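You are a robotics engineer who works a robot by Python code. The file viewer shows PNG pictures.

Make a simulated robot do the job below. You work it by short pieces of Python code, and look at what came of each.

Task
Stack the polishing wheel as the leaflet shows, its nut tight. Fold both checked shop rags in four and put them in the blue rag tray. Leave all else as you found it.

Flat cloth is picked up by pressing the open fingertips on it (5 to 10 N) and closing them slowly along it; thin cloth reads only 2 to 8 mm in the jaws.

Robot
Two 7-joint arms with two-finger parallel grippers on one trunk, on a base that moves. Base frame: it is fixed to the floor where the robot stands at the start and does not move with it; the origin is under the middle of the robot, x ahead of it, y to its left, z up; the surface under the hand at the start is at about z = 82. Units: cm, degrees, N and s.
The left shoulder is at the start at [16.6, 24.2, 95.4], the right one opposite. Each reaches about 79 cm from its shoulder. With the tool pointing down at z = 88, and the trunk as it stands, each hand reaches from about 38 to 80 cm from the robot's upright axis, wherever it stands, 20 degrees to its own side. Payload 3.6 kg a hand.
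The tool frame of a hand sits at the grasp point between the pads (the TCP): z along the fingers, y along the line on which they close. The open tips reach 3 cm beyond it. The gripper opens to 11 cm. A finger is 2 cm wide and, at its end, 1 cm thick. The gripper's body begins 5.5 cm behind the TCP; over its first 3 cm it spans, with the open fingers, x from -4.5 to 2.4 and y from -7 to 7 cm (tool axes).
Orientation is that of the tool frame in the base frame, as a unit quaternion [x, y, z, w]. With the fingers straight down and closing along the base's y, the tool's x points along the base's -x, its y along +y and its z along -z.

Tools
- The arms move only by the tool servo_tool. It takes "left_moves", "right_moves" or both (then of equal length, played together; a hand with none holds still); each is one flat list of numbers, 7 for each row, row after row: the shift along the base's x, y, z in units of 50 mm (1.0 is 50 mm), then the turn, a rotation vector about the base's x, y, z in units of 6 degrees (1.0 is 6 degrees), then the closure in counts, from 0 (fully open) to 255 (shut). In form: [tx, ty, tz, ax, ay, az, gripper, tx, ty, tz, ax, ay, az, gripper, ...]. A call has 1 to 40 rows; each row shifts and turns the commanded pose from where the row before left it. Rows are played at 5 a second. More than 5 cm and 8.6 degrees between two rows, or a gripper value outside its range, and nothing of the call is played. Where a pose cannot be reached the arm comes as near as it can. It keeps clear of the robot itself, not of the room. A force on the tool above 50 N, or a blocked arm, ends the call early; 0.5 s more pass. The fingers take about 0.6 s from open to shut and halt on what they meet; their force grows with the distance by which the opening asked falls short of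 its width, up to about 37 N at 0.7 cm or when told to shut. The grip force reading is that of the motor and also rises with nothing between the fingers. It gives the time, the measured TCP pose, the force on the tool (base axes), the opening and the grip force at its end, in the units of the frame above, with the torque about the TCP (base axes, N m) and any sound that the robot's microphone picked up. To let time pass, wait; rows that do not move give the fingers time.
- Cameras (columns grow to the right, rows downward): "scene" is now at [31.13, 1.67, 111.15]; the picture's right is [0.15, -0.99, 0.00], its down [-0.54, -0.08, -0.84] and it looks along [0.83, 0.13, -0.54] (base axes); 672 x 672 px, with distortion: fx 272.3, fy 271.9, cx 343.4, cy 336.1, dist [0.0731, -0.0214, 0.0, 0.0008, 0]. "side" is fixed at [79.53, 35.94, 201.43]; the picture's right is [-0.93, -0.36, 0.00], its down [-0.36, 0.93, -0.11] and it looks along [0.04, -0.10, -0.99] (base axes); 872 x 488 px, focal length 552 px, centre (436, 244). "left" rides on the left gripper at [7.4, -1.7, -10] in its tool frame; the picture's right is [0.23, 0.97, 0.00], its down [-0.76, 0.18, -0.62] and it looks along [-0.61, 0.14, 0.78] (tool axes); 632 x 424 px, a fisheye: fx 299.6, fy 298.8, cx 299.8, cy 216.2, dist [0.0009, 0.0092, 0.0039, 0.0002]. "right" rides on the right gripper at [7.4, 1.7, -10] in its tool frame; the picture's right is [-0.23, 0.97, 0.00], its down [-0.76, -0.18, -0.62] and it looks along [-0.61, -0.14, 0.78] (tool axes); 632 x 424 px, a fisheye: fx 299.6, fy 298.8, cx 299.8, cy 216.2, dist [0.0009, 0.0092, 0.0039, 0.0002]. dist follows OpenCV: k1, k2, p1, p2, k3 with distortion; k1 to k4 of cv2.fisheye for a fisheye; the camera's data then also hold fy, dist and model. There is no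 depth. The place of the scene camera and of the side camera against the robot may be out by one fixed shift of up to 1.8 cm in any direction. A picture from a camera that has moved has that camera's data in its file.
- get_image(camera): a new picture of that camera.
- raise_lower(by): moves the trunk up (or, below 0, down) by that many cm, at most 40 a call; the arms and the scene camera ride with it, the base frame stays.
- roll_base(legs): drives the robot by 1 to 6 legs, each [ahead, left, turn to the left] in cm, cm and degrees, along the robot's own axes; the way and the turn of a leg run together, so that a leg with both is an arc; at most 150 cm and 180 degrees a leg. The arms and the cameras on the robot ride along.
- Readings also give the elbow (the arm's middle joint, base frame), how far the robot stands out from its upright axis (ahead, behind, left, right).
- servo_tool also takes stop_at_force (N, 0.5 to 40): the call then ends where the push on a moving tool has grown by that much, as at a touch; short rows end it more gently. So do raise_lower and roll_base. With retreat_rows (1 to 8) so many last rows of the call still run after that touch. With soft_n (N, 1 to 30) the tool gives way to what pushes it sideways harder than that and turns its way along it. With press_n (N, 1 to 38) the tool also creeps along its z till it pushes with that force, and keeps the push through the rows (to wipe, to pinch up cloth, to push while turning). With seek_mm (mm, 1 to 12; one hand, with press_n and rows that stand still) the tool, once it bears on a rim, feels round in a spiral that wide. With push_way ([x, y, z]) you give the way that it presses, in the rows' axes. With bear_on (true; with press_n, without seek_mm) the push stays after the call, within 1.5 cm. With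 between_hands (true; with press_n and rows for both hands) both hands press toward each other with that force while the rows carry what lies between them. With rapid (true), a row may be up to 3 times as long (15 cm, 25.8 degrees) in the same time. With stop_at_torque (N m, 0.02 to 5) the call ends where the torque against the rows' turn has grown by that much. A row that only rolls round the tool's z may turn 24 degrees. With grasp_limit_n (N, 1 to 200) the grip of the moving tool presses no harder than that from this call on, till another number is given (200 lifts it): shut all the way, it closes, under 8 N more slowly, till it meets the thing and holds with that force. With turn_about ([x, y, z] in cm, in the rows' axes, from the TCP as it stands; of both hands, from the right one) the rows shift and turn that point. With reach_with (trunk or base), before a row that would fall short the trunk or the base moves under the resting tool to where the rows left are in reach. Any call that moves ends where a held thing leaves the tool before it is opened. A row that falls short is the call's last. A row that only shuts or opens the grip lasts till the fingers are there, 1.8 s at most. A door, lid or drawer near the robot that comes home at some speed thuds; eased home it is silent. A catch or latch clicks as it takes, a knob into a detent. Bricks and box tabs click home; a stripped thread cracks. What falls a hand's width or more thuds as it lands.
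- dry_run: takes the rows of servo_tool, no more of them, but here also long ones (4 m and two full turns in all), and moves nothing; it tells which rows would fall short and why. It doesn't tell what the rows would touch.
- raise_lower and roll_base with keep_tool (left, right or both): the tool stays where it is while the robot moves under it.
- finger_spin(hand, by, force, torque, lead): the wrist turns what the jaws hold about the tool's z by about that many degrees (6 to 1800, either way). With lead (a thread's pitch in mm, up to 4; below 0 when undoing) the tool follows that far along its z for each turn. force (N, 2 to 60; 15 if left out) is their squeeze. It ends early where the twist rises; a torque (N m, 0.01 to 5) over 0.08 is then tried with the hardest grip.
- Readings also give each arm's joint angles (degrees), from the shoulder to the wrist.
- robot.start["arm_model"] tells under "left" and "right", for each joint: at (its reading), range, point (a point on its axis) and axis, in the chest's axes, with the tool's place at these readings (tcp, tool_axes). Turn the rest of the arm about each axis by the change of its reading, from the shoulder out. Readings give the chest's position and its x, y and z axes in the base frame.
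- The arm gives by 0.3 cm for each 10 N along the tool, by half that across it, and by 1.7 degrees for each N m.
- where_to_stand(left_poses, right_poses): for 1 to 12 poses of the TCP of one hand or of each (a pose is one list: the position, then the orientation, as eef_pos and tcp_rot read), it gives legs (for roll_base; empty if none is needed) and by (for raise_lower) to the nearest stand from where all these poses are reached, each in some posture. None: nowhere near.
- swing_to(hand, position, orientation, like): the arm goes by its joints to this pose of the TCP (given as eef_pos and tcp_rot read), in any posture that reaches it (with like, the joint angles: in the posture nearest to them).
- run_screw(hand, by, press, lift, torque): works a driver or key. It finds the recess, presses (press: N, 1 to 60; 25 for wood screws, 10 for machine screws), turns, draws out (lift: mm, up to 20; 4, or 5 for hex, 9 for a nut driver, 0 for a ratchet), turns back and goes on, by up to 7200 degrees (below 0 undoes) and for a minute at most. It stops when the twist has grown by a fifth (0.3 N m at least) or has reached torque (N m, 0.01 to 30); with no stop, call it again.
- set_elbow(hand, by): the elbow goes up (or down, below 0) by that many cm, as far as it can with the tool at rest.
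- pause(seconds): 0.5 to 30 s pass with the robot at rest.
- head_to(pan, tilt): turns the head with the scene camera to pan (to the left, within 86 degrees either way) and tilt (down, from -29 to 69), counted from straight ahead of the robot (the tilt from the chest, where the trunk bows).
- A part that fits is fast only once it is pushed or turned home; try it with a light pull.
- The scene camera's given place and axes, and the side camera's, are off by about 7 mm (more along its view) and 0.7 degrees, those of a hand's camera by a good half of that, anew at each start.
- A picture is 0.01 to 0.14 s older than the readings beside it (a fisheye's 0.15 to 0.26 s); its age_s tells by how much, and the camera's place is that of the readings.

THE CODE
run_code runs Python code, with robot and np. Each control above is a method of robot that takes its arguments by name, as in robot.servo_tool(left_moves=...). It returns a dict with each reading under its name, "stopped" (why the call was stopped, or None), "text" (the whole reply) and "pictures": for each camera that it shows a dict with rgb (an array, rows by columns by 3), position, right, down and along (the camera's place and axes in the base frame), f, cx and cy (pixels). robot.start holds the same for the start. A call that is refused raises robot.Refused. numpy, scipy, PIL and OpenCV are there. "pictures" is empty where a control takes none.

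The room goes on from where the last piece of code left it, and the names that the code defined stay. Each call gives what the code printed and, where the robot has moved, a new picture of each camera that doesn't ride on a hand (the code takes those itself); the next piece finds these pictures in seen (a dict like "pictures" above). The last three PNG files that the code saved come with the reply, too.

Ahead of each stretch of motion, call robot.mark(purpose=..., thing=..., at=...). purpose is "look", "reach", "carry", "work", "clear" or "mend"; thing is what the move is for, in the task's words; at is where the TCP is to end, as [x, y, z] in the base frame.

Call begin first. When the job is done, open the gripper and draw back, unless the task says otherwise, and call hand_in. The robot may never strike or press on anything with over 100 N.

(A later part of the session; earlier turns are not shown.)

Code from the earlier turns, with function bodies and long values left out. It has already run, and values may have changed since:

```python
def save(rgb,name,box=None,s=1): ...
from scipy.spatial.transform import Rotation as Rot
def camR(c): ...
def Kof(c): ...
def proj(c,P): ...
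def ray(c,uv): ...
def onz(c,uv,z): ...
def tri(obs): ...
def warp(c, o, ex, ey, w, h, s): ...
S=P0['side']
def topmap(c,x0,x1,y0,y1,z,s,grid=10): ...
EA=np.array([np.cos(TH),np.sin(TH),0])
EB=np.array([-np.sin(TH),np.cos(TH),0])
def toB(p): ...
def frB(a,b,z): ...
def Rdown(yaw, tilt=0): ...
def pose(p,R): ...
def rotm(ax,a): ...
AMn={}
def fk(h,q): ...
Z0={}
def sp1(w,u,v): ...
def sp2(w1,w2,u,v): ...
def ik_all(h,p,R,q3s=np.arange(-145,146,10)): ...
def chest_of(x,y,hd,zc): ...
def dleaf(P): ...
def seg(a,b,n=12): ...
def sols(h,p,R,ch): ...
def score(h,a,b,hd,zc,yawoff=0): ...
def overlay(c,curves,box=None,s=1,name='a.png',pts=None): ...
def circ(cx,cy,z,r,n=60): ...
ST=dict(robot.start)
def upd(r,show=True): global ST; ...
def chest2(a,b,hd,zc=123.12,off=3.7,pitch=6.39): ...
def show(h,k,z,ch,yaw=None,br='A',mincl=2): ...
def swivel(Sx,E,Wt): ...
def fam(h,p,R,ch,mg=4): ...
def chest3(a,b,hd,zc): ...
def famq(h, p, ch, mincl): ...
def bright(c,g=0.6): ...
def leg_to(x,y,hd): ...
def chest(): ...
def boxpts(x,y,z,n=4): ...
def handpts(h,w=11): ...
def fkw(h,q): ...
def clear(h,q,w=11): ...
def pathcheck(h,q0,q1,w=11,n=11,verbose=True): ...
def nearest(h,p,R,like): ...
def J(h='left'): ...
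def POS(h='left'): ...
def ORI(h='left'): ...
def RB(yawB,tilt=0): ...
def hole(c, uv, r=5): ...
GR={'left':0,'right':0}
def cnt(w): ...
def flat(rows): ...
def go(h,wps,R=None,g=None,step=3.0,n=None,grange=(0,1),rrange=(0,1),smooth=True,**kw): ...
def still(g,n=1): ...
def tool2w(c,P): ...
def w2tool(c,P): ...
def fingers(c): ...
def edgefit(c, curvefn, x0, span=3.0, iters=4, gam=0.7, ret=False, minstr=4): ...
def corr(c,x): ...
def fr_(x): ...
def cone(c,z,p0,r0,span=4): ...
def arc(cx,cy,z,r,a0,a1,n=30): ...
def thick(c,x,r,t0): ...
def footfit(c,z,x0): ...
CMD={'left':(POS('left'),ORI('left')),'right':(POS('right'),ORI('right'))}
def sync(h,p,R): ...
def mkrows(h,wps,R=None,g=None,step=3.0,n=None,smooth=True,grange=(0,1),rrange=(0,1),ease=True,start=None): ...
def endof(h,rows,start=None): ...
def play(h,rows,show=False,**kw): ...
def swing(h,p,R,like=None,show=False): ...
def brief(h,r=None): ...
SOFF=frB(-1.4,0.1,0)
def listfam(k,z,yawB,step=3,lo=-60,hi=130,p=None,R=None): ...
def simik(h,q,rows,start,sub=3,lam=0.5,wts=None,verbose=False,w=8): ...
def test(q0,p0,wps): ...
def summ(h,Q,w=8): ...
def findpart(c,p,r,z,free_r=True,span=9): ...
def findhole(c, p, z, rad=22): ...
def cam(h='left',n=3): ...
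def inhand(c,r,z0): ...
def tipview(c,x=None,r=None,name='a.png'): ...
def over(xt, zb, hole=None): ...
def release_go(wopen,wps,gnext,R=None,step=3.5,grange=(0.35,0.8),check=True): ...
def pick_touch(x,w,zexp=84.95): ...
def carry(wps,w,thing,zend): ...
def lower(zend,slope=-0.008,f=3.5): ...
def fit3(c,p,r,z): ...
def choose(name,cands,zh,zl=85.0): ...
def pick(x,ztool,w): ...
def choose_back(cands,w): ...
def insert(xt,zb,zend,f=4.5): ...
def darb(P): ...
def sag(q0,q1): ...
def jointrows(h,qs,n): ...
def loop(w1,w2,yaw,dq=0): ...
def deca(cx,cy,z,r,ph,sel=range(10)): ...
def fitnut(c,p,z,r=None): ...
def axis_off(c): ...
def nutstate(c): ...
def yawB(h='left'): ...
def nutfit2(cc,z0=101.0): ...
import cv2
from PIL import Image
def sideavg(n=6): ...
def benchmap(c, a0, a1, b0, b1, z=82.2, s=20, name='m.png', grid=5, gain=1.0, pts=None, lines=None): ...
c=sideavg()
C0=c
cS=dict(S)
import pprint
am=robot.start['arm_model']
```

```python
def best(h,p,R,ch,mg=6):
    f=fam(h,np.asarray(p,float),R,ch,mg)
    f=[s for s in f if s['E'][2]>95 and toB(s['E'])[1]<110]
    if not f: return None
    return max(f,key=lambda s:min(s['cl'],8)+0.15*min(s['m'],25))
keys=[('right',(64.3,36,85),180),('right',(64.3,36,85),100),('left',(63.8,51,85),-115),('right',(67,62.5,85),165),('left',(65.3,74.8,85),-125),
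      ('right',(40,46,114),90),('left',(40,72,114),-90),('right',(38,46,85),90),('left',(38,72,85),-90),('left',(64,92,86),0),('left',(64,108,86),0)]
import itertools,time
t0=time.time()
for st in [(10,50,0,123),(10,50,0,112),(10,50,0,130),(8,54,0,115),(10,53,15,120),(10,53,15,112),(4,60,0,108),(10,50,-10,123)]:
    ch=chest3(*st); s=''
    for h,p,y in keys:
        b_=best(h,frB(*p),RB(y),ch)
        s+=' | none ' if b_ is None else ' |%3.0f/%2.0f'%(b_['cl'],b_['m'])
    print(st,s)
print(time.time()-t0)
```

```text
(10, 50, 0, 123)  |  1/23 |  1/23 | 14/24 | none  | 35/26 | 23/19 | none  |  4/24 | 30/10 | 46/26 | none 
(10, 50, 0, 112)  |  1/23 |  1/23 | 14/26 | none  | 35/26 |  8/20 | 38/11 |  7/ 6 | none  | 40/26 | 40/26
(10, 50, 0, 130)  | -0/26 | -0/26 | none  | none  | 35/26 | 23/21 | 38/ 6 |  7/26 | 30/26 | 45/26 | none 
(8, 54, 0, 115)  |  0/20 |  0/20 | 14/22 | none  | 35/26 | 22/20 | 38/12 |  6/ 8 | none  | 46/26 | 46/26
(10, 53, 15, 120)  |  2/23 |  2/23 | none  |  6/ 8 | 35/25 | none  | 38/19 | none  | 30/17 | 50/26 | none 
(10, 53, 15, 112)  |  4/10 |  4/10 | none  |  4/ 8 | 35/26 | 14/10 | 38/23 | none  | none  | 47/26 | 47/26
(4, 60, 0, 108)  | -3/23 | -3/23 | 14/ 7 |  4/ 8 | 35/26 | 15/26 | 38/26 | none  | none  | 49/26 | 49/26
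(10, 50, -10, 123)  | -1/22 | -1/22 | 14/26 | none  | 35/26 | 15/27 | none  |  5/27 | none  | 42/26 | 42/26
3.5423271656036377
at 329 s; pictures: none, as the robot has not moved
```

```python
def fam2(h,p,R,ch,mg=3,st=8):
    Sx=ch[1]@Z0[h]['S']+ch[0]; Wt=np.asarray(p)-19*R.as_matrix()[:,2]; out=[]
    pc,Rc=ch
    for q,E,W_,m in ik_all(h,Rc.T@(np.asarray(p)-pc),Rc.T@R.as_matrix(),np.arange(-144,146,st)):
        if m<mg: continue
        E=Rc@E+pc; cl=min(dleaf(seg(E,Wt)).min()-5,dleaf(seg(Sx,E)).min()-6)
        out.append(dict(q=q,E=E,sw=swivel(Sx,E,Wt),cl=cl,m=m))
    return out
def best(h,p,R,ch,mg=3):
    f=[s for s in fam2(h,np.asarray(p,float),R,ch,mg) if s['E'][2]>95 and toB(s['E'])[1]<110]
    return max(f,key=lambda s:min(s['cl'],8)+0.15*min(s['m'],25)) if f else None
for st in [(10,50,0,123),(2,55,0,115),(-2,60,0,105)]:
    ch=chest3(*st); print(st,'shoulder',toB(ch[1]@Z0['left']['S']+ch[0]))
    for h,b,y in(('right',46,90),('left',72,-90)):
        for z in(85,100,114):
            s=''
            for a in range(34,72,4):
                b_=best(h,frB(a,b,z),RB(y),ch)
                s+=' |  -   ' if b_ is None else ' |%3.0f/%2.0f'%(b_['cl'],b_['m'])
            print(h[0],z,s)
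ch=chest3(10,50,0,123)
for h,p,y in keys:
    b_=best(h,frB(*p),RB(y),ch)
    if b_: print(h,p,y,b_['q'].round(0),toB(b_['E']).round(0),round(b_['cl'],1))
```

```text
(10, 50, 0, 123) shoulder [ 15.88  74.16 122.79]
r 85  |  6/17 |  4/24 |  2/23 | -1/30 | -3/28 | -3/27 | -1/27 | -0/27 |  1/19 |  -   
r 100  | 16/ 7 | 13/13 | 11/20 |  9/27 |  8/27 |  9/27 | 10/27 | 11/27 | 11/25 |  9/23
r 114  | 26/10 | 24/16 | 11/23 | 21/26 | 21/27 | 21/27 | 22/27 | 22/27 | 21/26 | 14/21
l 85  | 31/ 4 | 30/10 | 30/17 | 29/25 | 29/27 | 30/27 | 30/27 | 31/27 | 33/27 | 34/27
l 100  |  -    |  -    | 32/ 5 | 31/13 | 31/22 | 31/27 | 32/27 | 33/27 | 34/27 | 36/27
l 114  |  -    |  -    | 38/ 8 | 37/17 | 37/25 | 37/27 | 38/27 | 39/27 | 40/27 | 42/27
(2, 55, 0, 115) shoulder [ 11.08  79.16 114.62]
r 85  |  9/11 |  5/18 |  2/26 | -0/27 | -2/27 | -4/27 | -3/19 |  0/ 4 | -3/26 |  -   
r 100  | 16/ 8 | 13/15 | 11/23 |  9/27 |  8/26 |  8/27 |  8/27 |  8/27 |  8/27 |  -   
r 114  | 25/19 | 23/26 | 22/25 | 21/29 | 20/27 | 20/26 | 20/27 | 18/27 | 13/20 |  -   
l 85  | 31/ 4 | 30/12 | 30/20 | 29/27 | 29/27 | 30/27 | 30/27 | 31/27 | 33/27 |  -   
l 100  |  -    | 33/ 9 | 32/17 | 31/26 | 31/27 | 31/27 | 32/27 | 33/27 | 34/27 | 35/27
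l 114  | 40/13 | 39/20 | 38/26 | 37/29 | 37/27 | 37/25 | 38/27 | 39/27 | 40/27 |  -   
(-2, 60, 0, 105) shoulder [ 10.97  84.16 104.4 ]
r 85  |  -    |  7/10 |  3/18 |  0/27 | -2/27 | -4/27 | -4/36 | -4/30 | -4/26 |  2/ 3
r 100  | 16/10 | 13/18 | 10/26 |  8/28 |  7/24 |  7/22 |  6/26 |  6/27 |  4/27 |  -   
r 114  | 17/21 | 17/23 | 18/20 | 16/23 | 16/21 | 15/24 | 14/24 | 13/25 |  -    |  -   
l 85  | 31/ 4 | 30/12 | 30/20 | 29/27 | 29/27 | 30/27 | 30/27 | 31/27 | 33/27 | 33/10
l 100  | 34/12 | 33/19 | 32/27 | 31/28 | 31/30 | 31/28 | 32/26 | 33/27 | 34/27 |  -   
l 114  | 40/23 | 39/23 | 38/20 | 37/24 | 37/22 | 37/25 | 38/24 | 38/22 |  -    |  -   
right (64.3, 36, 85) 180 [  91.   18. -120.   68.  117.  -69. -111.] [ 46.  19. 119.] 0.3
right (64.3, 36, 85) 100 [  91.   18. -120.   68.  116.  -69.  -31.] [ 46.  19. 119.] 0.3
left (63.8, 51, 85) -115 [ 74.   1. -88.  52.  99. -93. -34.] [ 45.  72. 111.] 14.4
left (65.3, 74.8, 85) -125 [  91.   30. -120.   69.  117.  -68.  -69.] [ 44.  88. 119.] 35.2
right (40, 46, 114) 90 [126.  21. -96. 125. 144. -94.  38.] [ 42.  17. 137.] 22.5
left (40, 72, 114) -90 [ 160.   50. -136.  140.  146.  -83.    2.] [ 27.  97. 141.] 38.4
right (38, 46, 85) 90 [  38.   19.  -72.  120.   90. -138.   45.] [33. 18. 97.] 4.0
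left (38, 72, 85) -90 [  96.   48. -136.  134.   73.  -69.   26.] [ 38.  96. 120.] 30.4
left (64, 92, 86) 0 [  91.   46. -120.   62.  123.  -69.   32.] [ 39.  95. 119.] 45.9
at 329 s; pictures: none, as the robot has not moved
```

```python
def armcl(h,q,ch):
    p,R,pts,ax=fk(h,q); pts=pts@ch[1].T+ch[0]
    return min(dleaf(seg(pts[1],pts[3],8)).min()-5.5,dleaf(seg(pts[3],pts[4],5)).min()-4.5,dleaf(seg(pts[4],pts[5],10)).min()-4.0,dleaf(pts[5]).min()-6)
def fam3(h,p,R,ch,mg=5,st=8,wf=None):
    pc,Rc=ch; out=[]
    for q,E,W_,m in ik_all(h,Rc.T@(np.asarray(p)-pc),Rc.T@R.as_matrix(),np.arange(-144,-20,st)):
        if m<mg or (wf is not None and np.sign(q[5])!=wf): continue
        E=Rc@E+pc
        if E[2]<96 or toB(E)[1]>108: continue
        out.append(dict(q=q,E=E,m=m,cl=armcl(h,q,ch) if h=='right' else 20))
    return out
def best(h,p,R,ch,wf=None):
    f=fam3(h,p,R,ch,wf=wf)
    return max(f,key=lambda s:min(s['cl'],8)+0.1*min(s['m'],20)) if f else None
keys=[('right',(64.3,36.5,85),170),('left',(63.8,51,85),-115),('right',(67,62.5,85),165),('left',(65.3,74.8,85),-125),
      ('right',(42,51,110),90),('left',(42,75,110),-90),('right',(42,51,85),90),('left',(42,75,85),-90),('left',(62,106,86),0)]
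t0=time.time(); res=[]
for a,b in[(11,49),(11,52),(9,54),(7,57),(5,60)]:
  for hd in(0,8,16):
    for zc in(102,110,118,126):
        ch=chest3(a,b,hd,zc); s=''; sc=[]
        for h,p,y in keys:
            b_=best(h,frB(*p),RB(y),ch)
            if b_ is None: s=None;break
            s+=' |%3.0f/%2.0f'%(b_['cl'],b_['m']); sc.append(b_['cl'])
        if s: print((a,b,hd,zc),s)
print(time.time()-t0)
```

```text
(11, 49, 8, 118)  |  6/11 | 20/19 |  1/ 6 | 20/27 | 15/18 | 20/10 |  5/11 | 20/12 | 20/27
(11, 49, 16, 110)  |  3/11 | 20/10 |  2/11 | 20/27 | 13/ 5 | 20/20 |  8/ 5 | 20/ 7 | 20/27
(11, 52, 8, 118)  |  6/11 | 20/13 |  4/10 | 20/27 | 20/16 | 20/10 |  5/11 | 20/12 | 20/27
(5, 60, 0, 110)  |  1/11 | 20/ 7 |  4/10 | 20/27 | 18/22 | 20/21 |  6/11 | 20/ 8 | 20/28
2.6445631980895996
at 329 s; pictures: none, as the robot has not moved
```

```python
STAND=(11,52,8,118)
chN=chest3(*STAND)
for h,p,y in keys:
    f=fam3(h,frB(*p),RB(y),chN,wf=1,st=6)
    print(h,p,y)
    for s in f[::max(1,len(f)//4)]: print('    ',s['q'].round(0),toB(s['E']).round(0),'cl %.1f m %.0f'%(s['cl'],s['m']))
print(J('right'),J('left'))
```

```text
right (64.3, 36.5, 85) 170
     [ 114.   32. -138.   95.  -94.   58.   56.] [ 51.  18. 122.] cl 6.0 m 9
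     [ 103.   39. -120.   95. -110.   73.   53.] [ 50.  15. 118.] cl 2.8 m 27
     [  91.   43. -102.   95. -124.   86.   47.] [ 49.  14. 113.] cl -1.0 m 40
     [  78.   43.  -84.   95. -137.   99.   40.] [ 48.  13. 109.] cl -4.0 m 27
     [  65.   41.  -66.   95. -152.  112.   30.] [ 46.  14. 104.] cl -4.0 m 12
left (63.8, 51, 85) -115
     [ 103.  -18. -132.   51.  -77.   70.   97.] [ 46.  70. 117.] cl 20.0 m 5
     [  97.  -14. -120.   51.  -95.   78.   98.] [ 46.  71. 115.] cl 20.0 m 9
     [  92.  -12. -108.   51. -111.   86.   96.] [ 46.  72. 113.] cl 20.0 m 11
     [  86.  -11.  -96.   51. -127.   94.   92.] [ 46.  73. 110.] cl 20.0 m 12
     [  80.  -11.  -84.   51. -144.  103.   87.] [ 45.  72. 108.] cl 20.0 m 12
right (67, 62.5, 85) 165
     [ 103.  -14. -138.   46.  -69.   70.   51.] [ 50.  43. 117.] cl 4.4 m 9
     [  96.   -9. -120.   46.  -93.   79.   53.] [ 51.  41. 114.] cl 1.4 m 14
     [  89.   -6. -102.   46. -116.   89.   50.] [ 51.  39. 111.] cl -1.8 m 17
     [  82.   -6.  -84.   46. -139.  100.   44.] [ 50.  39. 108.] cl -4.1 m 17
     [ 64. -16. -36.  46. 158. 122.  18.] [ 46.  43. 102.] cl -0.3 m 6
left (65.3, 74.8, 85) -125
     [ 110.   14. -138.   73.  -78.   60.   76.] [ 45.  87. 121.] cl 20.0 m 9
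     [ 101.   20. -120.   73. -100.   73.   76.] [ 44.  90. 117.] cl 20.0 m 27
     [  91.   24. -102.   73. -118.   87.   72.] [ 43.  91. 113.] cl 20.0 m 45
     [  81.   25.  -84.   73. -137.  100.   65.] [ 42.  91. 108.] cl 20.0 m 27
     [  70.   22.  -66.   73. -156.  113.   54.] [ 41.  90. 104.] cl 20.0 m 8
right (42, 51, 110) 90
     [ 159.   15. -120.  128.  -60.   65.  162.] [ 40.  26. 143.] cl 19.9 m 10
     [ 152.   18. -114.  128.  -68.   72.  166.] [ 42.  25. 141.] cl 19.9 m 6
     [ 113.   22.  -78.  128. -109.  117.  167.] [ 52.  24. 125.] cl 10.7 m 5
     [ 107.   21.  -72.  128. -117.  127.  163.] [ 53.  25. 122.] cl 8.0 m 9
     [ 100.   18.  -66.  128. -128.  139.  157.] [ 53.  26. 119.] cl 5.3 m 15
     [  94.   15.  -60.  128. -144.  156.  145.] [ 53.  28. 116.] cl 2.5 m 8
left (42, 75, 110) -90
     [ 161.   41. -132.  134.  -76.   79.  128.] [ 27.  98. 139.] cl 20.0 m 9
     [ 145.   48. -114.  134.  -90.   95.  130.] [ 29. 101. 133.] cl 20.0 m 10
     [ 129.   51.  -96.  134. -100.  109.  129.] [ 31. 102. 128.] cl 20.0 m 10
     [ 112.   50.  -78.  134. -112.  124.  125.] [ 34. 102. 123.] cl 20.0 m 10
     [  96.   46.  -60.  134. -129.  145.  115.] [ 36. 101. 118.] cl 20.0 m 10
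right (42, 51, 85) 90
     [ 120.   -1. -138.  126. -113.   46. -151.] [ 52.  36. 127.] cl 5.5 m 9
     [ 114.    6. -132.  126. -119.   58. -158.] [ 53.  32. 123.] cl 3.0 m 14
     [ 107.   11. -126.  126. -125.   68. -164.] [ 53.  30. 120.] cl 0.7 m 8
     [  75.   23.  -96.  126. -154.  111.  166.] [ 50.  23. 105.] cl -4.3 m 6
left (42, 75, 85) -90
     [ 114.   37. -138.  132. -127.   63.  162.] [ 39.  97. 122.] cl 20.0 m 9
     [ 104.   43. -126.  132. -132.   75.  153.] [ 37. 100. 118.] cl 20.0 m 12
     [  93.   48. -114.  132. -138.   86.  146.] [ 35. 101. 114.] cl 20.0 m 12
     [  83.   50. -102.  132. -144.   95.  139.] [ 33. 102. 111.] cl 20.0 m 12
     [  72.   51.  -90.  132. -150.  104.  132.] [ 32. 102. 107.] cl 20.0 m 12
     [  61.   50.  -78.  132. -157.  113.  124.] [ 30. 101. 104.] cl 20.0 m 7
left (62, 106, 86) 0
     [ 106.   42. -138.   53.  -76.   70.  152.] [ 37. 100. 118.] cl 20.0 m 9
     [  97.   47. -114.   53.  -98.   80.  153.] [ 35. 101. 115.] cl 20.0 m 19
     [  86.   49.  -90.   53. -118.   90.  150.] [ 34. 101. 112.] cl 20.0 m 22
     [  75.   47.  -66.   53. -138.  101.  144.] [ 34. 101. 109.] cl 20.0 m 26
[ 128.2   27.4  -89.9  111.1  -94.5  115.  -133.7] [  49.3   76.2  -48.5   98.8 -135.   108.5   21.2]
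at 329 s; pictures: none, as the robot has not moved
```

```python
keys2=keys+[('right',(53,51,97),90),('left',(53,75,97),-90),('right',(50,51,114),90),('left',(50,75,114),-90),('left',(45,63,85),0),('left',(45,63,85),-180)]
for h,p,y in keys2:
    f=fam3(h,frB(*p),RB(y),chN,wf=-1,st=6)
    print(h,p,y)
    for s in f[::max(1,len(f)//3)]: print('    ',s['q'].round(0),toB(s['E']).round(0),'cl %.1f m %.0f'%(s['cl'],s['m']))
```

```text
right (64.3, 36.5, 85) 170
     [ 114.   32. -138.   95.  117.  -58.  -93.] [ 51.  18. 122.] cl 6.0 m 9
     [  91.   43. -102.   95.  106.  -86.  -83.] [ 49.  14. 113.] cl -1.0 m 45
     [  65.   41.  -66.   95.  101. -112.  -77.] [ 46.  14. 104.] cl -4.0 m 49
left (63.8, 51, 85) -115
     [ 103.  -18. -132.   51.  141.  -70.  -44.] [ 46.  70. 117.] cl 20.0 m 5
     [  89.  -11. -102.   51.  114.  -90.  -32.] [ 46.  72. 111.] cl 20.0 m 12
     [  73.  -12.  -72.   51.   91. -111.  -28.] [ 44.  72. 105.] cl 20.0 m 11
right (67, 62.5, 85) 165
     [ 103.  -14. -138.   46.  149.  -70.  -90.] [ 50.  43. 117.] cl 4.4 m 9
     [  89.   -6. -102.   46.  116.  -89.  -77.] [ 51.  39. 111.] cl -1.8 m 17
     [  74.   -8.  -66.   46.   89. -110.  -73.] [ 49.  40. 106.] cl -3.4 m 15
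left (65.3, 74.8, 85) -125
     [ 110.   14. -138.   73.  134.  -60.  -72.] [ 45.  87. 121.] cl 20.0 m 9
     [  91.   24. -102.   73.  112.  -87.  -58.] [ 43.  91. 113.] cl 20.0 m 45
     [  70.   22.  -66.   73.   98. -113.  -51.] [ 41.  90. 104.] cl 20.0 m 45
     [  54.    7.  -30.   73.   81. -140.  -52.] [38. 83. 97.] cl 20.0 m 24
right (42, 51, 110) 90
     [ 159.   15. -120.  128.  156.  -65.   17.] [ 40.  26. 143.] cl 19.9 m 8
     [ 139.   22. -102.  128.  147.  -86.   40.] [ 47.  23. 136.] cl 19.2 m 16
     [ 120.   23.  -84.  128.  148. -109.   59.] [ 51.  24. 128.] cl 13.1 m 16
left (42, 75, 110) -90
     [ 161.   41. -132.  134.  149.  -79.   -7.] [ 27.  98. 139.] cl 20.0 m 9
     [ 145.   48. -114.  134.  148.  -95.    7.] [ 29. 101. 133.] cl 20.0 m 10
     [ 129.   51.  -96.  134.  149. -109.   19.] [ 31. 102. 128.] cl 20.0 m 10
     [ 112.   50.  -78.  134.  154. -124.   31.] [ 34. 102. 123.] cl 20.0 m 10
right (42, 51, 85) 90
     [ 120.   -1. -138.  126.   90.  -46.   53.] [ 52.  36. 127.] cl 5.4 m 9
     [ 101.   16. -120.  126.   94.  -78.   54.] [ 53.  28. 117.] cl -1.4 m 18
     [  81.   23. -102.  126.   97. -103.   56.] [ 51.  24. 108.] cl -4.5 m 18
     [  62.   23.  -84.  126.  101. -127.   60.] [ 47.  23. 100.] cl -4.4 m 18
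left (42, 75, 85) -90
     [ 114.   37. -138.  132.   87.  -63.   16.] [ 39.  97. 122.] cl 20.0 m 9
     [  88.   49. -108.  132.   93.  -90.   16.] [ 34. 102. 112.] cl 20.0 m 12
     [  61.   50.  -78.  132.   97. -113.   17.] [ 30. 101. 104.] cl 20.0 m 12
left (62, 106, 86) 0
     [ 106.   42. -138.   53.  143.  -70.   11.] [ 37. 100. 118.] cl 20.0 m 9
     [  91.   48. -102.   53.  121.  -85.   21.] [ 35. 101. 114.] cl 20.0 m 43
     [  75.   47.  -66.   53.  105. -101.   27.] [ 34. 101. 109.] cl 20.0 m 51
     [  62.   39.  -30.   53.   87. -118.   28.] [ 34.  98. 104.] cl 20.0 m 46
right (53, 51, 97) 90
     [ 139.    7. -138.  114.  136.  -50.    5.] [ 48.  31. 136.] cl 9.5 m 9
     [ 119.   22. -114.  114.  123.  -81.   27.] [ 52.  24. 126.] cl 8.5 m 30
     [  97.   26.  -90.  114.  122. -109.   40.] [ 53.  22. 116.] cl 2.7 m 30
     [  75.   22.  -66.  114.  131. -145.   59.] [ 51.  24. 106.] cl -4.3 m 19
left (53, 75, 97) -90
     [ 135.   29. -138.  114.  128.  -63.  -16.] [ 38.  94. 132.] cl 20.0 m 9
     [ 112.   41. -108.  114.  122.  -92.    0.] [ 38.  99. 122.] cl 20.0 m 30
     [  87.   42.  -78.  114.  124. -120.   13.] [ 37.  99. 113.] cl 20.0 m 30
right (50, 51, 114) 90
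     [ 148.   21. -114.  112.  157.  -88.   18.] [ 44.  23. 139.] cl 21.1 m 7
     [ 137.   24. -102.  112.  154.  -99.   30.] [ 47.  22. 135.] cl 18.5 m 10
     [ 126.   25.  -90.  112.  153. -112.   41.] [ 50.  22. 131.] cl 15.3 m 11
     [ 116.   24.  -78.  112.  155. -127.   54.] [ 52.  23. 126.] cl 11.6 m 9
left (50, 75, 114) -90
     [ 157.   33. -132.  113.  157.  -86.  -17.] [ 30.  94. 140.] cl 20.0 m 7
     [ 143.   40. -114.  113.  153. -101.   -2.] [ 32.  98. 134.] cl 20.0 m 11
     [ 129.   43.  -96.  113.  154. -116.   11.] [ 34.  99. 129.] cl 20.0 m 10
     [ 114.   43.  -78.  113.  158. -133.   26.] [ 37.  99. 125.] cl 20.0 m 6
left (45, 63, 85) 0
     [ 119.    5. -138.  119.   98.  -48.  112.] [ 45.  82. 126.] cl 20.0 m 9
     [  96.   21. -114.  119.   98.  -83.  117.] [ 44.  90. 115.] cl 20.0 m 25
     [  73.   26.  -90.  119.  100. -112.  121.] [ 40.  91. 105.] cl 20.0 m 25
left (45, 63, 85) -180
     [ 119.    5. -138.  119.   98.  -48.  -68.] [ 45.  82. 126.] cl 20.0 m 9
     [  96.   21. -114.  119.   98.  -83.  -63.] [ 44.  90. 115.] cl 20.0 m 25
     [  73.   26.  -90.  119.  100. -112.  -58.] [ 40.  91. 105.] cl 20.0 m 25
at 329 s; pictures: none, as the robot has not moved
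```

```python
def sim2(h,q,rows,start,ch,sub=2,lam=0.5):
    q=np.array(q,float); p,R=start; pc,Rc=ch; rng=AMn[h]['rng']; out=[]
    dp=Rc@fk(h,q)[0]+pc-p; err=0
    for r in rows:
        for s in range(sub):
            p=p+5*np.array(r[:3])/sub; R=Rot.from_rotvec(np.radians(6*np.array(r[3:6]))/sub)*R
            for it in range(3):
                pt,Rt,pts,ax=fk(h,q); e=np.r_[Rc.T@(p+dp-pc)-pt,20*Rot.from_matrix(Rc.T@R.as_matrix()@Rt.T).as_rotvec()]
                Jm=np.vstack([np.cross(ax,pt-pts).T,20*ax.T]); free=np.ones(7)
                for k in range(3):
                    Jf=Jm*free; dq=np.degrees(free*(Jf.T@np.linalg.solve(Jf@Jf.T+lam**2*np.eye(6),e)))
                    bad=((q+dq<rng[:,0])|(q+dq>rng[:,1]))&(free>0)
                    if not bad.any(): break
                    free=free*(~bad)
                q=np.clip(q+dq,rng[:,0],rng[:,1])
        err=max(err,np.linalg.norm(e)); out.append(q.copy())
    return np.array(out),(p,R),err
def rep(tag,h,Q,ch,err=0,w=6):
    rng=AMn[h]['rng']; m=np.minimum(Q-rng[:,0],rng[:,1]-Q)
    cl=min(armcl(h,q,ch) for q in Q); hl=[];wl=[];ar=[]
    for q in Q:
        p,R,pts,ax=fk(h,q); HP=(handpts(h,w)@R.T+p)@ch[1].T+ch[0]; hl.append(dleaf(HP).min()); wl.append(85.2-(HP@EA).max()); ar.append(darb(HP).min())
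    E=ch[1]@fk(h,Q[-1])[2][3]+ch[0]
    print('%-10s %s q'%(tag,h[0]),Q[-1].round(0),'E',toB(E).round(0),'mg %.0f(j%d) arm %.1f hand %.1f wall %.1f arb %.1f err %.2f'%(m.min(),np.argmin(m.min(0))+1,cl,min(hl),min(wl),min(ar),err))
def basefr(a,b,hd): return frB(a,b,0),Rot.from_euler('z',hd-21.9,degrees=True)
def curstand():
    x,y,hd=ST['robot x, y, heading']; ab=toB([x,y,0]); return ab[0],ab[1],hd+21.9
def carry(pose,s0,s1,dz=0):
    o0,R0=basefr(*s0[:3]);o1,R1=basefr(*s1[:3]); G=R1*R0.inv()
    return G.apply(pose[0]-o0)+o1+[0,0,dz],G*pose[1]
def simseq(h,q,pose,ch,seq,show=True):
    for tag,wps,R in seq:
        rows=mkrows(h,[frB(*w) for w in wps],R,start=pose); Q,pose,err=sim2(h,q,rows,pose,ch); q=Q[-1]
        if show: rep(tag,h,Q,ch,err)
    return q,pose
CMD['right']=(POS('right'),ORI('right'))
s0=curstand(); ch0=chest(); print(s0)
pre={'left':(frB(63,82,112),RB(-125)),'right':(frB(65,60,112),RB(-15))}
qq={};pp={}
for h in('left','right'):
    tp=carry(pre[h],STAND,s0); print(h,toB(tp[0]))
    wps=[CMD[h][0]+[0,0,5],tp[0]] if h=='left' else [tp[0]]
    rows=mkrows(h,wps,tp[1]); Q,pose,err=sim2(h,J(h),rows,CMD[h],ch0); rep('travel',h,Q,ch0,err); qq[h]=Q[-1]
    p,R,_,_=fk(h,qq[h]); pp[h]=(chN[1]@p+chN[0],Rot.from_matrix(chN[1]@R))
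    print(toB(pp[h][0]))
q,pose=simseq('right',qq['right'],pp['right'],chN,[('grasp',[(67,62.5,85)],RB(-15)),('aside',[(63,56,92)],RB(-50)),('hang',[(50,51,110),(40,51,110)],RB(-90)),('half',[(53,51,97)],RB(-90)),('end',[(42,51,85)],RB(-90))])
q,pose=simseq('left',qq['left'],pp['left'],chN,[('grasp',[(65.3,74.8,85)],RB(-125)),('hang',[(50,75,110),(40,75,110)],RB(-90)),('half',[(53,75,97)],RB(-90)),('end',[(42,75,85)],RB(-90))])
```

```text
(np.float64(11.973050111932293), np.float64(17.61711869225947), -46.1)
left [ 66.77  -6.91 112.  ]
travel     l q [  81.   31.  -61.   75. -159.  137.   34.] E [ 61.  20. 123.] mg 5(j5) arm 11.1 hand 14.2 wall 0.5 arb 2.3 err 0.00
[64.41 82.59 96.42]
right [ 50.12 -21.43 112.  ]
travel     r q [ 104.   -1. -104.   54. -105.  102. -135.] E [ 21. -22. 133.] mg 22(j2) arm 22.8 hand 13.2 wall 27.7 arb 41.6 err 0.00
[66.48 60.67 96.47]
grasp      r q [  91.   -7. -106.   46. -111.   87. -129.] E [ 51.  40. 112.] mg 16(j2) arm -1.0 hand 21.7 wall 12.7 arb 30.4 err 0.00
aside      r q [ 100.   13. -102.   81. -116.   93.  -81.] E [ 54.  29. 117.] mg 19(j2) arm -0.6 hand 15.9 wall 13.8 arb 29.0 err 0.00
hang       r q [ 115.   21.  -78.  131. -106.  115.   -8.] E [ 52.  25. 126.] mg 13(j4) arm 4.4 hand 11.0 wall 15.6 arb 29.0 err 0.00
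half       r q [ 103.   26.  -97.  114. -121.  101.  -26.] E [ 53.  22. 119.] mg 14(j4) arm 5.3 hand 8.7 wall 25.2 arb 28.2 err 0.00
end        r q [  87.   21. -108.  126. -142.   95.   -2.] E [ 52.  25. 110.] mg 18(j4) arm -4.0 hand 8.8 wall 26.3 arb 28.6 err 0.00
grasp      l q [  67.   20.  -60.   73. -164.  118.   50.] E [ 40.  89. 103.] mg 0(j5) arm 34.2 hand 35.9 wall 12.6 arb 45.1 err 0.00
hang       l q [  88.   43.  -49.  138. -144.  164.  105.] E [ 37. 100. 115.] mg 0(j5) arm 33.7 hand 33.2 wall 12.9 arb 45.2 err 0.00
half       l q [  73.   38.  -61.  114. -159.  140.   96.] E [ 37.  97. 107.] mg 3(j6) arm 32.1 hand 32.7 wall 25.2 arb 50.4 err 0.00
end        l q [  53.   48.  -69.  132. -164.  120.  116.] E [ 29. 101. 102.] mg 0(j5) arm 31.4 hand 32.8 wall 26.3 arb 50.7 err 0.00
at 329 s; pictures: none, as the robot has not moved
```

```python
def ikmn(h,q,p,R,ch,lam=0.5,n=30):
    q=np.array(q,float); pc,Rc=ch; rng=AMn[h]['rng']
    for it in range(n):
        pt,Rt,pts,ax=fk(h,q); e=np.r_[Rc.T@(p-pc)-pt,20*Rot.from_matrix(Rc.T@R.as_matrix()@Rt.T).as_rotvec()]
        if np.linalg.norm(e)<0.01: break
        if np.linalg.norm(e)>1.5: e=e*1.5/np.linalg.norm(e)
        Jm=np.vstack([np.cross(ax,pt-pts).T,20*ax.T])
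        q=np.clip(q+np.degrees(Jm.T@np.linalg.solve(Jm@Jm.T+lam**2*np.eye(6),e)),rng[:,0],rng[:,1])
    return q
def atq3(h,p,R,ch,q3,wf=1):
    pc,Rc=ch; f=[s for s in ik_all(h,Rc.T@(np.asarray(p)-pc),Rc.T@R.as_matrix(),np.array([q3])) if np.sign(s[0][5])==wf]
    return f[0][0] if f else None
for dz in(0,10):
  chH=chest3(*STAND[:3],STAND[3]+dz)
  for q3 in(-140,-130):
    print('dz',dz,'q3',q3)
    pose=(frB(65,60,100),RB(-15)); q=atq3('right',*pose,chN,q3); print(q.round(0))
    q,pose=simseq('right',q,pose,chN,[('grasp',[(67,62.5,85)],RB(-15)),('aside',[(63,56,92)],RB(-50)),('lift',[(52,51,110-dz)],RB(-90))])
    pose=(pose[0]+[0,0,dz],pose[1]); q=ikmn('right',q,*pose,chH)
    q,pose=simseq('right',q,pose,chH,[('hang',[(40,51,110)],RB(-90)),('half',[(53,51,97)],RB(-90)),('end',[(42,51,85)],RB(-90))])
  for q3 in(-115,):
    pose=(frB(63,82,100),RB(-125)); q=atq3('left',*pose,chN,q3); print(q.round(0))
    q,pose=simseq('left',q,pose,chN,[('grasp',[(65.3,74.8,85)],RB(-125)),('lift',[(52,75,110-dz)],RB(-90))])
    pose=(pose[0]+[0,0,dz],pose[1]); q=ikmn('left',q,*pose,chH)
    q,pose=simseq('left',q,pose,chH,[('hang',[(40,75,110)],RB(-90)),('half',[(53,75,97)],RB(-90)),('end',[(42,75,85)],RB(-90))])
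```

```text
dz 0 q3 -140
[ 130.   -8. -140.   69.  -55.   72. -129.]
grasp      r q [ 105.  -17. -146.   46.  -58.   67. -131.] E [ 50.  44. 118.] mg 1(j3) arm 5.6 hand 19.6 wall 13.3 arb 30.4 err 0.00
aside      r q [ 127.   -6. -147.   81.  -52.   53.  -86.] E [ 50.  38. 129.] mg 0(j3) arm 6.6 hand 15.9 wall 13.8 arb 29.0 err 0.00
lift       r q [ 165.    2. -143.  111.  -37.   60.  -51.] E [ 37.  32. 145.] mg 0(j3) arm 14.0 hand 10.5 wall 15.8 arb 29.0 err 0.00
hang       r q [ 170.    9. -126.  131.  -44.   56.  -25.] E [ 35.  28. 146.] mg 0(j1) arm 18.6 hand 11.3 wall 27.6 arb 32.8 err 0.00
half       r q [ 145.    0. -145.  114.  -54.   41.  -29.] E [ 45.  34. 138.] mg 2(j3) arm 9.6 hand 8.7 wall 25.2 arb 28.2 err 0.00
end        r q [ 131.  -14. -147.  126. -105.   25.   41.] E [ 47.  42. 131.] mg 0(j3) arm 7.6 hand 8.8 wall 26.3 arb 28.6 err 0.00
dz 0 q3 -130
[ 125.   -3. -130.   69.  -70.   78. -125.]
grasp      r q [ 102.  -13. -135.   46.  -73.   71. -128.] E [ 51.  42. 117.] mg 10(j2) arm 4.0 hand 19.6 wall 13.3 arb 30.4 err 0.00
aside      r q [ 121.    1. -136.   81.  -71.   61.  -80.] E [ 51.  35. 127.] mg 11(j3) arm 5.0 hand 15.9 wall 13.8 arb 29.0 err 0.00
lift       r q [ 155.   13. -131.  111.  -59.   69.  -38.] E [ 42.  27. 142.] mg 11(j3) arm 12.6 hand 10.5 wall 15.8 arb 29.0 err 0.00
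hang       r q [ 164.   12. -121.  131.  -53.   61.  -18.] E [ 37.  27. 145.] mg 6(j1) arm 18.6 hand 11.3 wall 27.6 arb 32.8 err 0.00
half       r q [ 142.    5. -141.  114.  -65.   47.  -23.] E [ 47.  32. 137.] mg 6(j3) arm 9.6 hand 8.7 wall 25.2 arb 28.2 err 0.00
end        r q [ 131.  -14. -147.  126. -105.   25.   41.] E [ 47.  42. 131.] mg 0(j3) arm 7.6 hand 8.8 wall 26.3 arb 28.6 err 0.00
[ 117.   36. -115.   86. -102.   92.   65.]
grasp      l q [  98.   22. -114.   73. -106.   78.   75.] E [ 44.  90. 116.] mg 32(j3) arm 34.2 hand 35.9 wall 12.7 arb 45.1 err 0.00
lift       l q [ 130.   41. -106.  112. -100.  104.  116.] E [ 35.  98. 130.] mg 32(j4) arm 32.8 hand 33.0 wall 13.3 arb 45.3 err 0.00
hang       l q [ 134.   52. -100.  138.  -96.  105.  132.] E [ 30. 102. 129.] mg 6(j4) arm 36.6 hand 33.5 wall 27.7 arb 53.7 err 0.00
half       l q [ 115.   40. -112.  114. -110.   89.  127.] E [ 38.  98. 123.] mg 7(j4) arm 32.1 hand 32.7 wall 25.2 arb 50.4 err 0.00
end        l q [ 100.   45. -122.  132. -134.   79.  150.] E [ 36. 101. 116.] mg 12(j4) arm 31.4 hand 32.8 wall 26.3 arb 50.7 err 0.00
dz 10 q3 -140
[ 130.   -8. -140.   69.  -55.   72. -129.]
grasp      r q [ 105.  -17. -146.   46.  -58.   67. -131.] E [ 50.  44. 118.] mg 1(j3) arm 5.6 hand 19.6 wall 13.3 arb 30.4 err 0.00
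aside      r q [ 127.   -6. -147.   81.  -52.   53.  -86.] E [ 50.  38. 129.] mg 0(j3) arm 6.6 hand 15.9 wall 13.8 arb 29.0 err 0.00
lift       r q [ 153.   -3. -147.  116.  -42.   41.  -38.] E [ 42.  35. 141.] mg 0(j3) arm 11.1 hand 8.8 wall 16.1 arb 28.9 err 0.00
hang       r q [ 153.   -7. -140.  129.  -41.   32.  -22.] E [ 35.  36. 153.] mg 0(j3) arm 18.7 hand 11.4 wall 27.7 arb 32.9 err 0.00
half       r q [ 118.   -0. -147.  100.  -70.   40.  -22.] E [ 47.  34. 139.] mg 0(j3) arm 9.7 hand 8.8 wall 25.2 arb 28.3 err 0.00
end        r q [  99.   -4. -147.  107. -116.   39.   25.] E [ 48.  37. 128.] mg 0(j3) arm 6.7 hand 8.9 wall 26.3 arb 28.7 err 0.00
dz 10 q3 -130
[ 125.   -3. -130.   69.  -70.   78. -125.]
grasp      r q [ 102.  -13. -135.   46.  -73.   71. -128.] E [ 51.  42. 117.] mg 10(j2) arm 4.0 hand 19.6 wall 13.3 arb 30.4 err 0.00
aside      r q [ 121.    1. -136.   81.  -71.   61.  -80.] E [ 51.  35. 127.] mg 11(j3) arm 5.0 hand 15.9 wall 13.8 arb 29.0 err 0.00
lift       r q [ 145.    8. -137.  116.  -66.   52.  -24.] E [ 46.  30. 138.] mg 10(j3) arm 11.1 hand 8.8 wall 16.1 arb 28.9 err 0.00
hang       r q [ 144.    3. -133.  129.  -65.   43.   -7.] E [ 39.  32. 151.] mg 9(j3) arm 18.6 hand 11.3 wall 27.6 arb 32.8 err 0.00
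half       r q [ 118.   -0. -147.  100.  -71.   40.  -22.] E [ 47.  34. 139.] mg 0(j3) arm 9.6 hand 8.7 wall 25.2 arb 28.2 err 0.00
end        r q [  98.   -4. -147.  107. -116.   39.   24.] E [ 48.  37. 128.] mg 0(j3) arm 6.6 hand 8.8 wall 26.3 arb 28.6 err 0.00
[ 117.   36. -115.   86. -102.   92.   65.]
grasp      l q [  98.   22. -114.   73. -106.   78.   75.] E [ 44.  90. 116.] mg 32(j3) arm 34.2 hand 35.9 wall 12.7 arb 45.1 err 0.00
lift       l q [ 118.   42. -109.  116. -109.   93.  126.] E [ 37.  99. 125.] mg 28(j4) arm 32.1 hand 32.7 wall 13.6 arb 45.4 err 0.00
hang       l q [ 115.   50. -111.  135. -111.   92.  136.] E [ 29. 101. 135.] mg 9(j4) arm 36.6 hand 33.5 wall 27.6 arb 53.7 err 0.00
half       l q [  96.   34. -116.   99. -114.   78.  125.] E [ 36.  95. 128.] mg 12(j4) arm 32.1 hand 32.7 wall 25.2 arb 50.4 err 0.00
end        l q [  81.   38. -123.  111. -136.   67.  148.] E [ 34.  97. 121.] mg 24(j3) arm 31.4 hand 32.8 wall 26.3 arb 50.7 err 0.00
at 329 s; pictures: none, as the robot has not moved
```

```python
h='left'
pL=CMD[h][0].copy(); RL=CMD[h][1]
rowsL=still(cnt(4.6),2)
GR0=GR[h]; GR[h]=cnt(4.6)
rowsL+=mkrows(h,[pL+[0,0,4.5],pL+frB(-5,-1,9)],RB(175),step=2.8)
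GR[h]=GR0
Q,poseL,err=sim2(h,J(h),rowsL,CMD[h],ch0); rep('lift',h,Q,ch0,err,w=4.6); qL=Q[-1]; print(len(rowsL))
pre={'left':(frB(63,81,112),RB(-125)),'right':(frB(65,61,112),RB(-15))}
tp={h:carry(pre[h],STAND,s0) for h in pre}
qt={'left':atq3('left',*tp['left'],ch0,-112),'right':atq3('right',*tp['right'],ch0,-130)}
rep('swing','left',np.linspace(qL,qt['left'],15),ch0); rep('swing','right',np.linspace(J('right'),qt['right'],15),ch0,w=11)
for h,q0 in(('left',qL),('right',J('right'))):
    print([toB(ch0[1]@fk(h,q)[0]+ch0[0]).round(0).tolist() for q in np.linspace(q0,qt[h],6)])
o=frB(STAND[0],STAND[1],0); leg=leg_to(o[0],o[1],STAND[2]-21.9); print(leg)
def arcstand(s0,leg,t):
    th=np.radians(leg[2])*t; d=Rot.from_euler('z',np.radians(s0[2])+th/2).apply([leg[0]*t,leg[1]*t,0])*np.sinc(th/2/np.pi)
    return s0[0]+d[0],s0[1]+d[1],s0[2]+leg[2]*t
for t in np.linspace(0,1,7):
    s=arcstand(s0,leg,t); ch=chest2(*s,128.5,2.55,4.2); print(np.round(s,1),'leg dist %.1f dir %.0f'%(np.hypot(31-s[0],75-s[1]),np.degrees(np.arctan2(75-s[1],31-s[0]))-s[2]))
    for h in qt: rep('  roll',h,qt[h][None],ch,w=11 if h=='right' else 5)
```

```text
lift       l q [  59.   80.  -46.  112. -136.  126.   26.] E [ 59.  46. 126.] mg 27(j5) arm 11.3 hand 16.6 wall 0.5 arb 0.7 err 0.00
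8
swing      l q [ 110.   31. -112.   75. -103.   97.   58.] E [ 61.  21. 135.] mg 28(j5) arm 12.0 hand 11.8 wall 5.2 arb 7.1 err 0.00
swing      r q [ 115.   -9. -130.   51.  -71.   87. -137.] E [ 23. -19. 137.] mg 14(j2) arm 22.4 hand 10.3 wall 26.8 arb 39.9 err 0.00
[[69.0, 20.0, 112.0], [68.0, 13.0, 110.0], [66.0, 7.0, 109.0], [65.0, 1.0, 109.0], [65.0, -4.0, 110.0], [66.0, -7.0, 112.0]]
[[29.0, -12.0, 129.0], [34.0, -13.0, 126.0], [39.0, -14.0, 122.0], [43.0, -16.0, 118.0], [47.0, -19.0, 114.0], [51.0, -21.0, 112.0]]
[-12.6, 33.4, 54.1]
[ 12.   17.6 -46.1] leg dist 60.5 dir 118
  roll     l q [ 110.   31. -112.   75. -103.   97.   58.] E [ 61.  21. 135.] mg 35(j3) arm 18.1 hand 13.7 wall 8.9 arb 23.8 err 0.00
  roll     r q [ 115.   -9. -130.   51.  -71.   87. -137.] E [ 23. -18. 137.] mg 14(j2) arm 22.1 hand 12.6 wall 26.4 arb 39.5 err 0.00
[ 14.1  23.2 -37.1] leg dist 54.5 dir 109
  roll     l q [ 110.   31. -112.   75. -103.   97.   58.] E [ 62.  34. 135.] mg 35(j3) arm 17.9 hand 18.2 wall 3.6 arb 11.6 err 0.00
  roll     r q [ 115.   -9. -130.   51.  -71.   87. -137.] E [ 31. -11. 137.] mg 14(j2) arm 18.3 hand 6.8 wall 18.9 arb 25.4 err 0.00
[ 15.3  29.  -28.1] leg dist 48.6 dir 99
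  roll     l q [ 110.   31. -112.   75. -103.   97.   58.] E [ 61.  48. 135.] mg 35(j3) arm 20.4 hand 21.1 wall 0.9 arb 7.6 err 0.00
  roll     r q [ 115.   -9. -130.   51.  -71.   87. -137.] E [ 37.  -2. 137.] mg 14(j2) arm 20.3 hand 7.1 wall 13.6 arb 12.9 err 0.00
[ 15.6  34.9 -19. ] leg dist 42.9 dir 88
  roll     l q [ 110.   31. -112.   75. -103.   97.   58.] E [ 58.  61. 135.] mg 35(j3) arm 26.6 hand 22.0 wall 0.8 arb 13.7 err 0.00
  roll     r q [ 115.   -9. -130.   51.  -71.   87. -137.] E [ 42.   8. 137.] mg 14(j2) arm 22.4 hand 11.6 wall 10.6 arb 7.8 err 0.00
[ 15.   40.8 -10. ] leg dist 37.7 dir 75
  roll     l q [ 110.   31. -112.   75. -103.   97.   58.] E [ 53.  73. 135.] mg 35(j3) arm 29.7 hand 24.8 wall 3.3 arb 26.9 err 0.00
  roll     r q [ 115.   -9. -130.   51.  -71.   87. -137.] E [ 45.  18. 137.] mg 14(j2) arm 23.5 hand 14.0 wall 10.0 arb 11.8 err 0.00
[13.4 46.6 -1. ] leg dist 33.4 dir 59
  roll     l q [ 110.   31. -112.   75. -103.   97.   58.] E [ 46.  84. 135.] mg 35(j3) arm 36.0 hand 31.9 wall 8.4 arb 41.2 err 0.00
  roll     r q [ 115.   -9. -130.   51.  -71.   87. -137.] E [ 47.  29. 137.] mg 14(j2) arm 23.3 hand 14.7 wall 11.8 arb 20.6 err 0.00
[11. 52.  8.] leg dist 30.5 dir 41
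  roll     l q [ 110.   31. -112.   75. -103.   97.   58.] E [ 37.  94. 135.] mg 35(j3) arm 44.8 hand 41.6 wall 15.1 arb 55.0 err 0.00
  roll     r q [ 115.   -9. -130.   51.  -71.   87. -137.] E [ 47.  40. 137.] mg 14(j2) arm 23.2 hand 20.9 wall 15.4 arb 33.4 err 0.00
at 329 s; pictures: none, as the robot has not moved
```

```python
c=C0
# bench leg as it would stand relative to the robot at the new stand, drawn at the present stand
STAND=(11,51,8,118); chN=chest3(*STAND)
legpts=[frB(31+i*2.3,75+j*2.3,0) for i,j in[(-1,-1),(1,-1),(1,1),(-1,1),(-1,-1)]]
L=[toB(carry((p,RB(0)),STAND,s0)[0]) for p in legpts]
L2=[toB(carry((Rot.from_euler('z',120,degrees=True).apply(p-frB(*STAND[:2],0))+frB(*STAND[:2],0),RB(0)),STAND,s0)[0]) for p in legpts]
t=np.linspace(0,2*np.pi,80)
_=benchmap(c,-20,45,-15,55,z=14,s=12,gain=1.6,lines=[L,L2,np.stack([s0[0]+23*np.cos(t),s0[1]+23*np.sin(t)],1),np.stack([s0[0]+28*np.cos(t),s0[1]+28*np.sin(t)],1)])
```

```text
at 329 s; pictures: m.png
```

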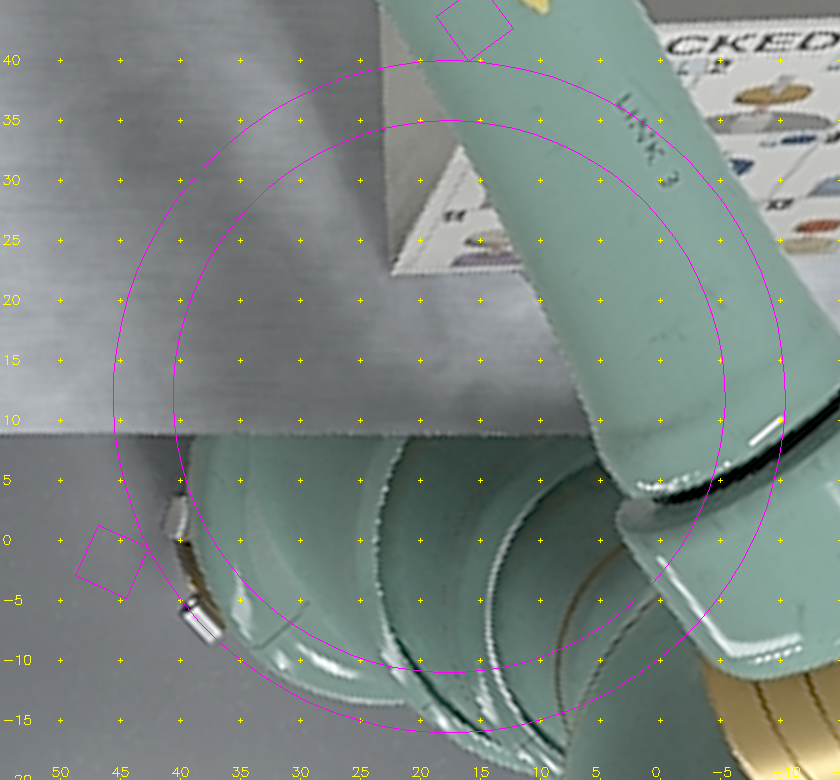

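```python
robot.mark(purpose='clear',thing='nut of the polishing wheel',at=[float(x) for x in endof('left',rowsL)[0]])
r=play('left',rowsL)
c=cam('left'); save(c['rgb'],'h.png',s=2)
```

```text
left t 331.1 B [ 69.27  19.78 112.02] F [-0.3, 0.0, 0.2] M [0.02, -0.04, 0.01] w 4.61 gf 0.0 q [  59.   80.  -46.  112. -137.  126.   26.] E [ 59.  46. 126.] zc 128.59
at 331 s; pictures: scene, side, h.png
```

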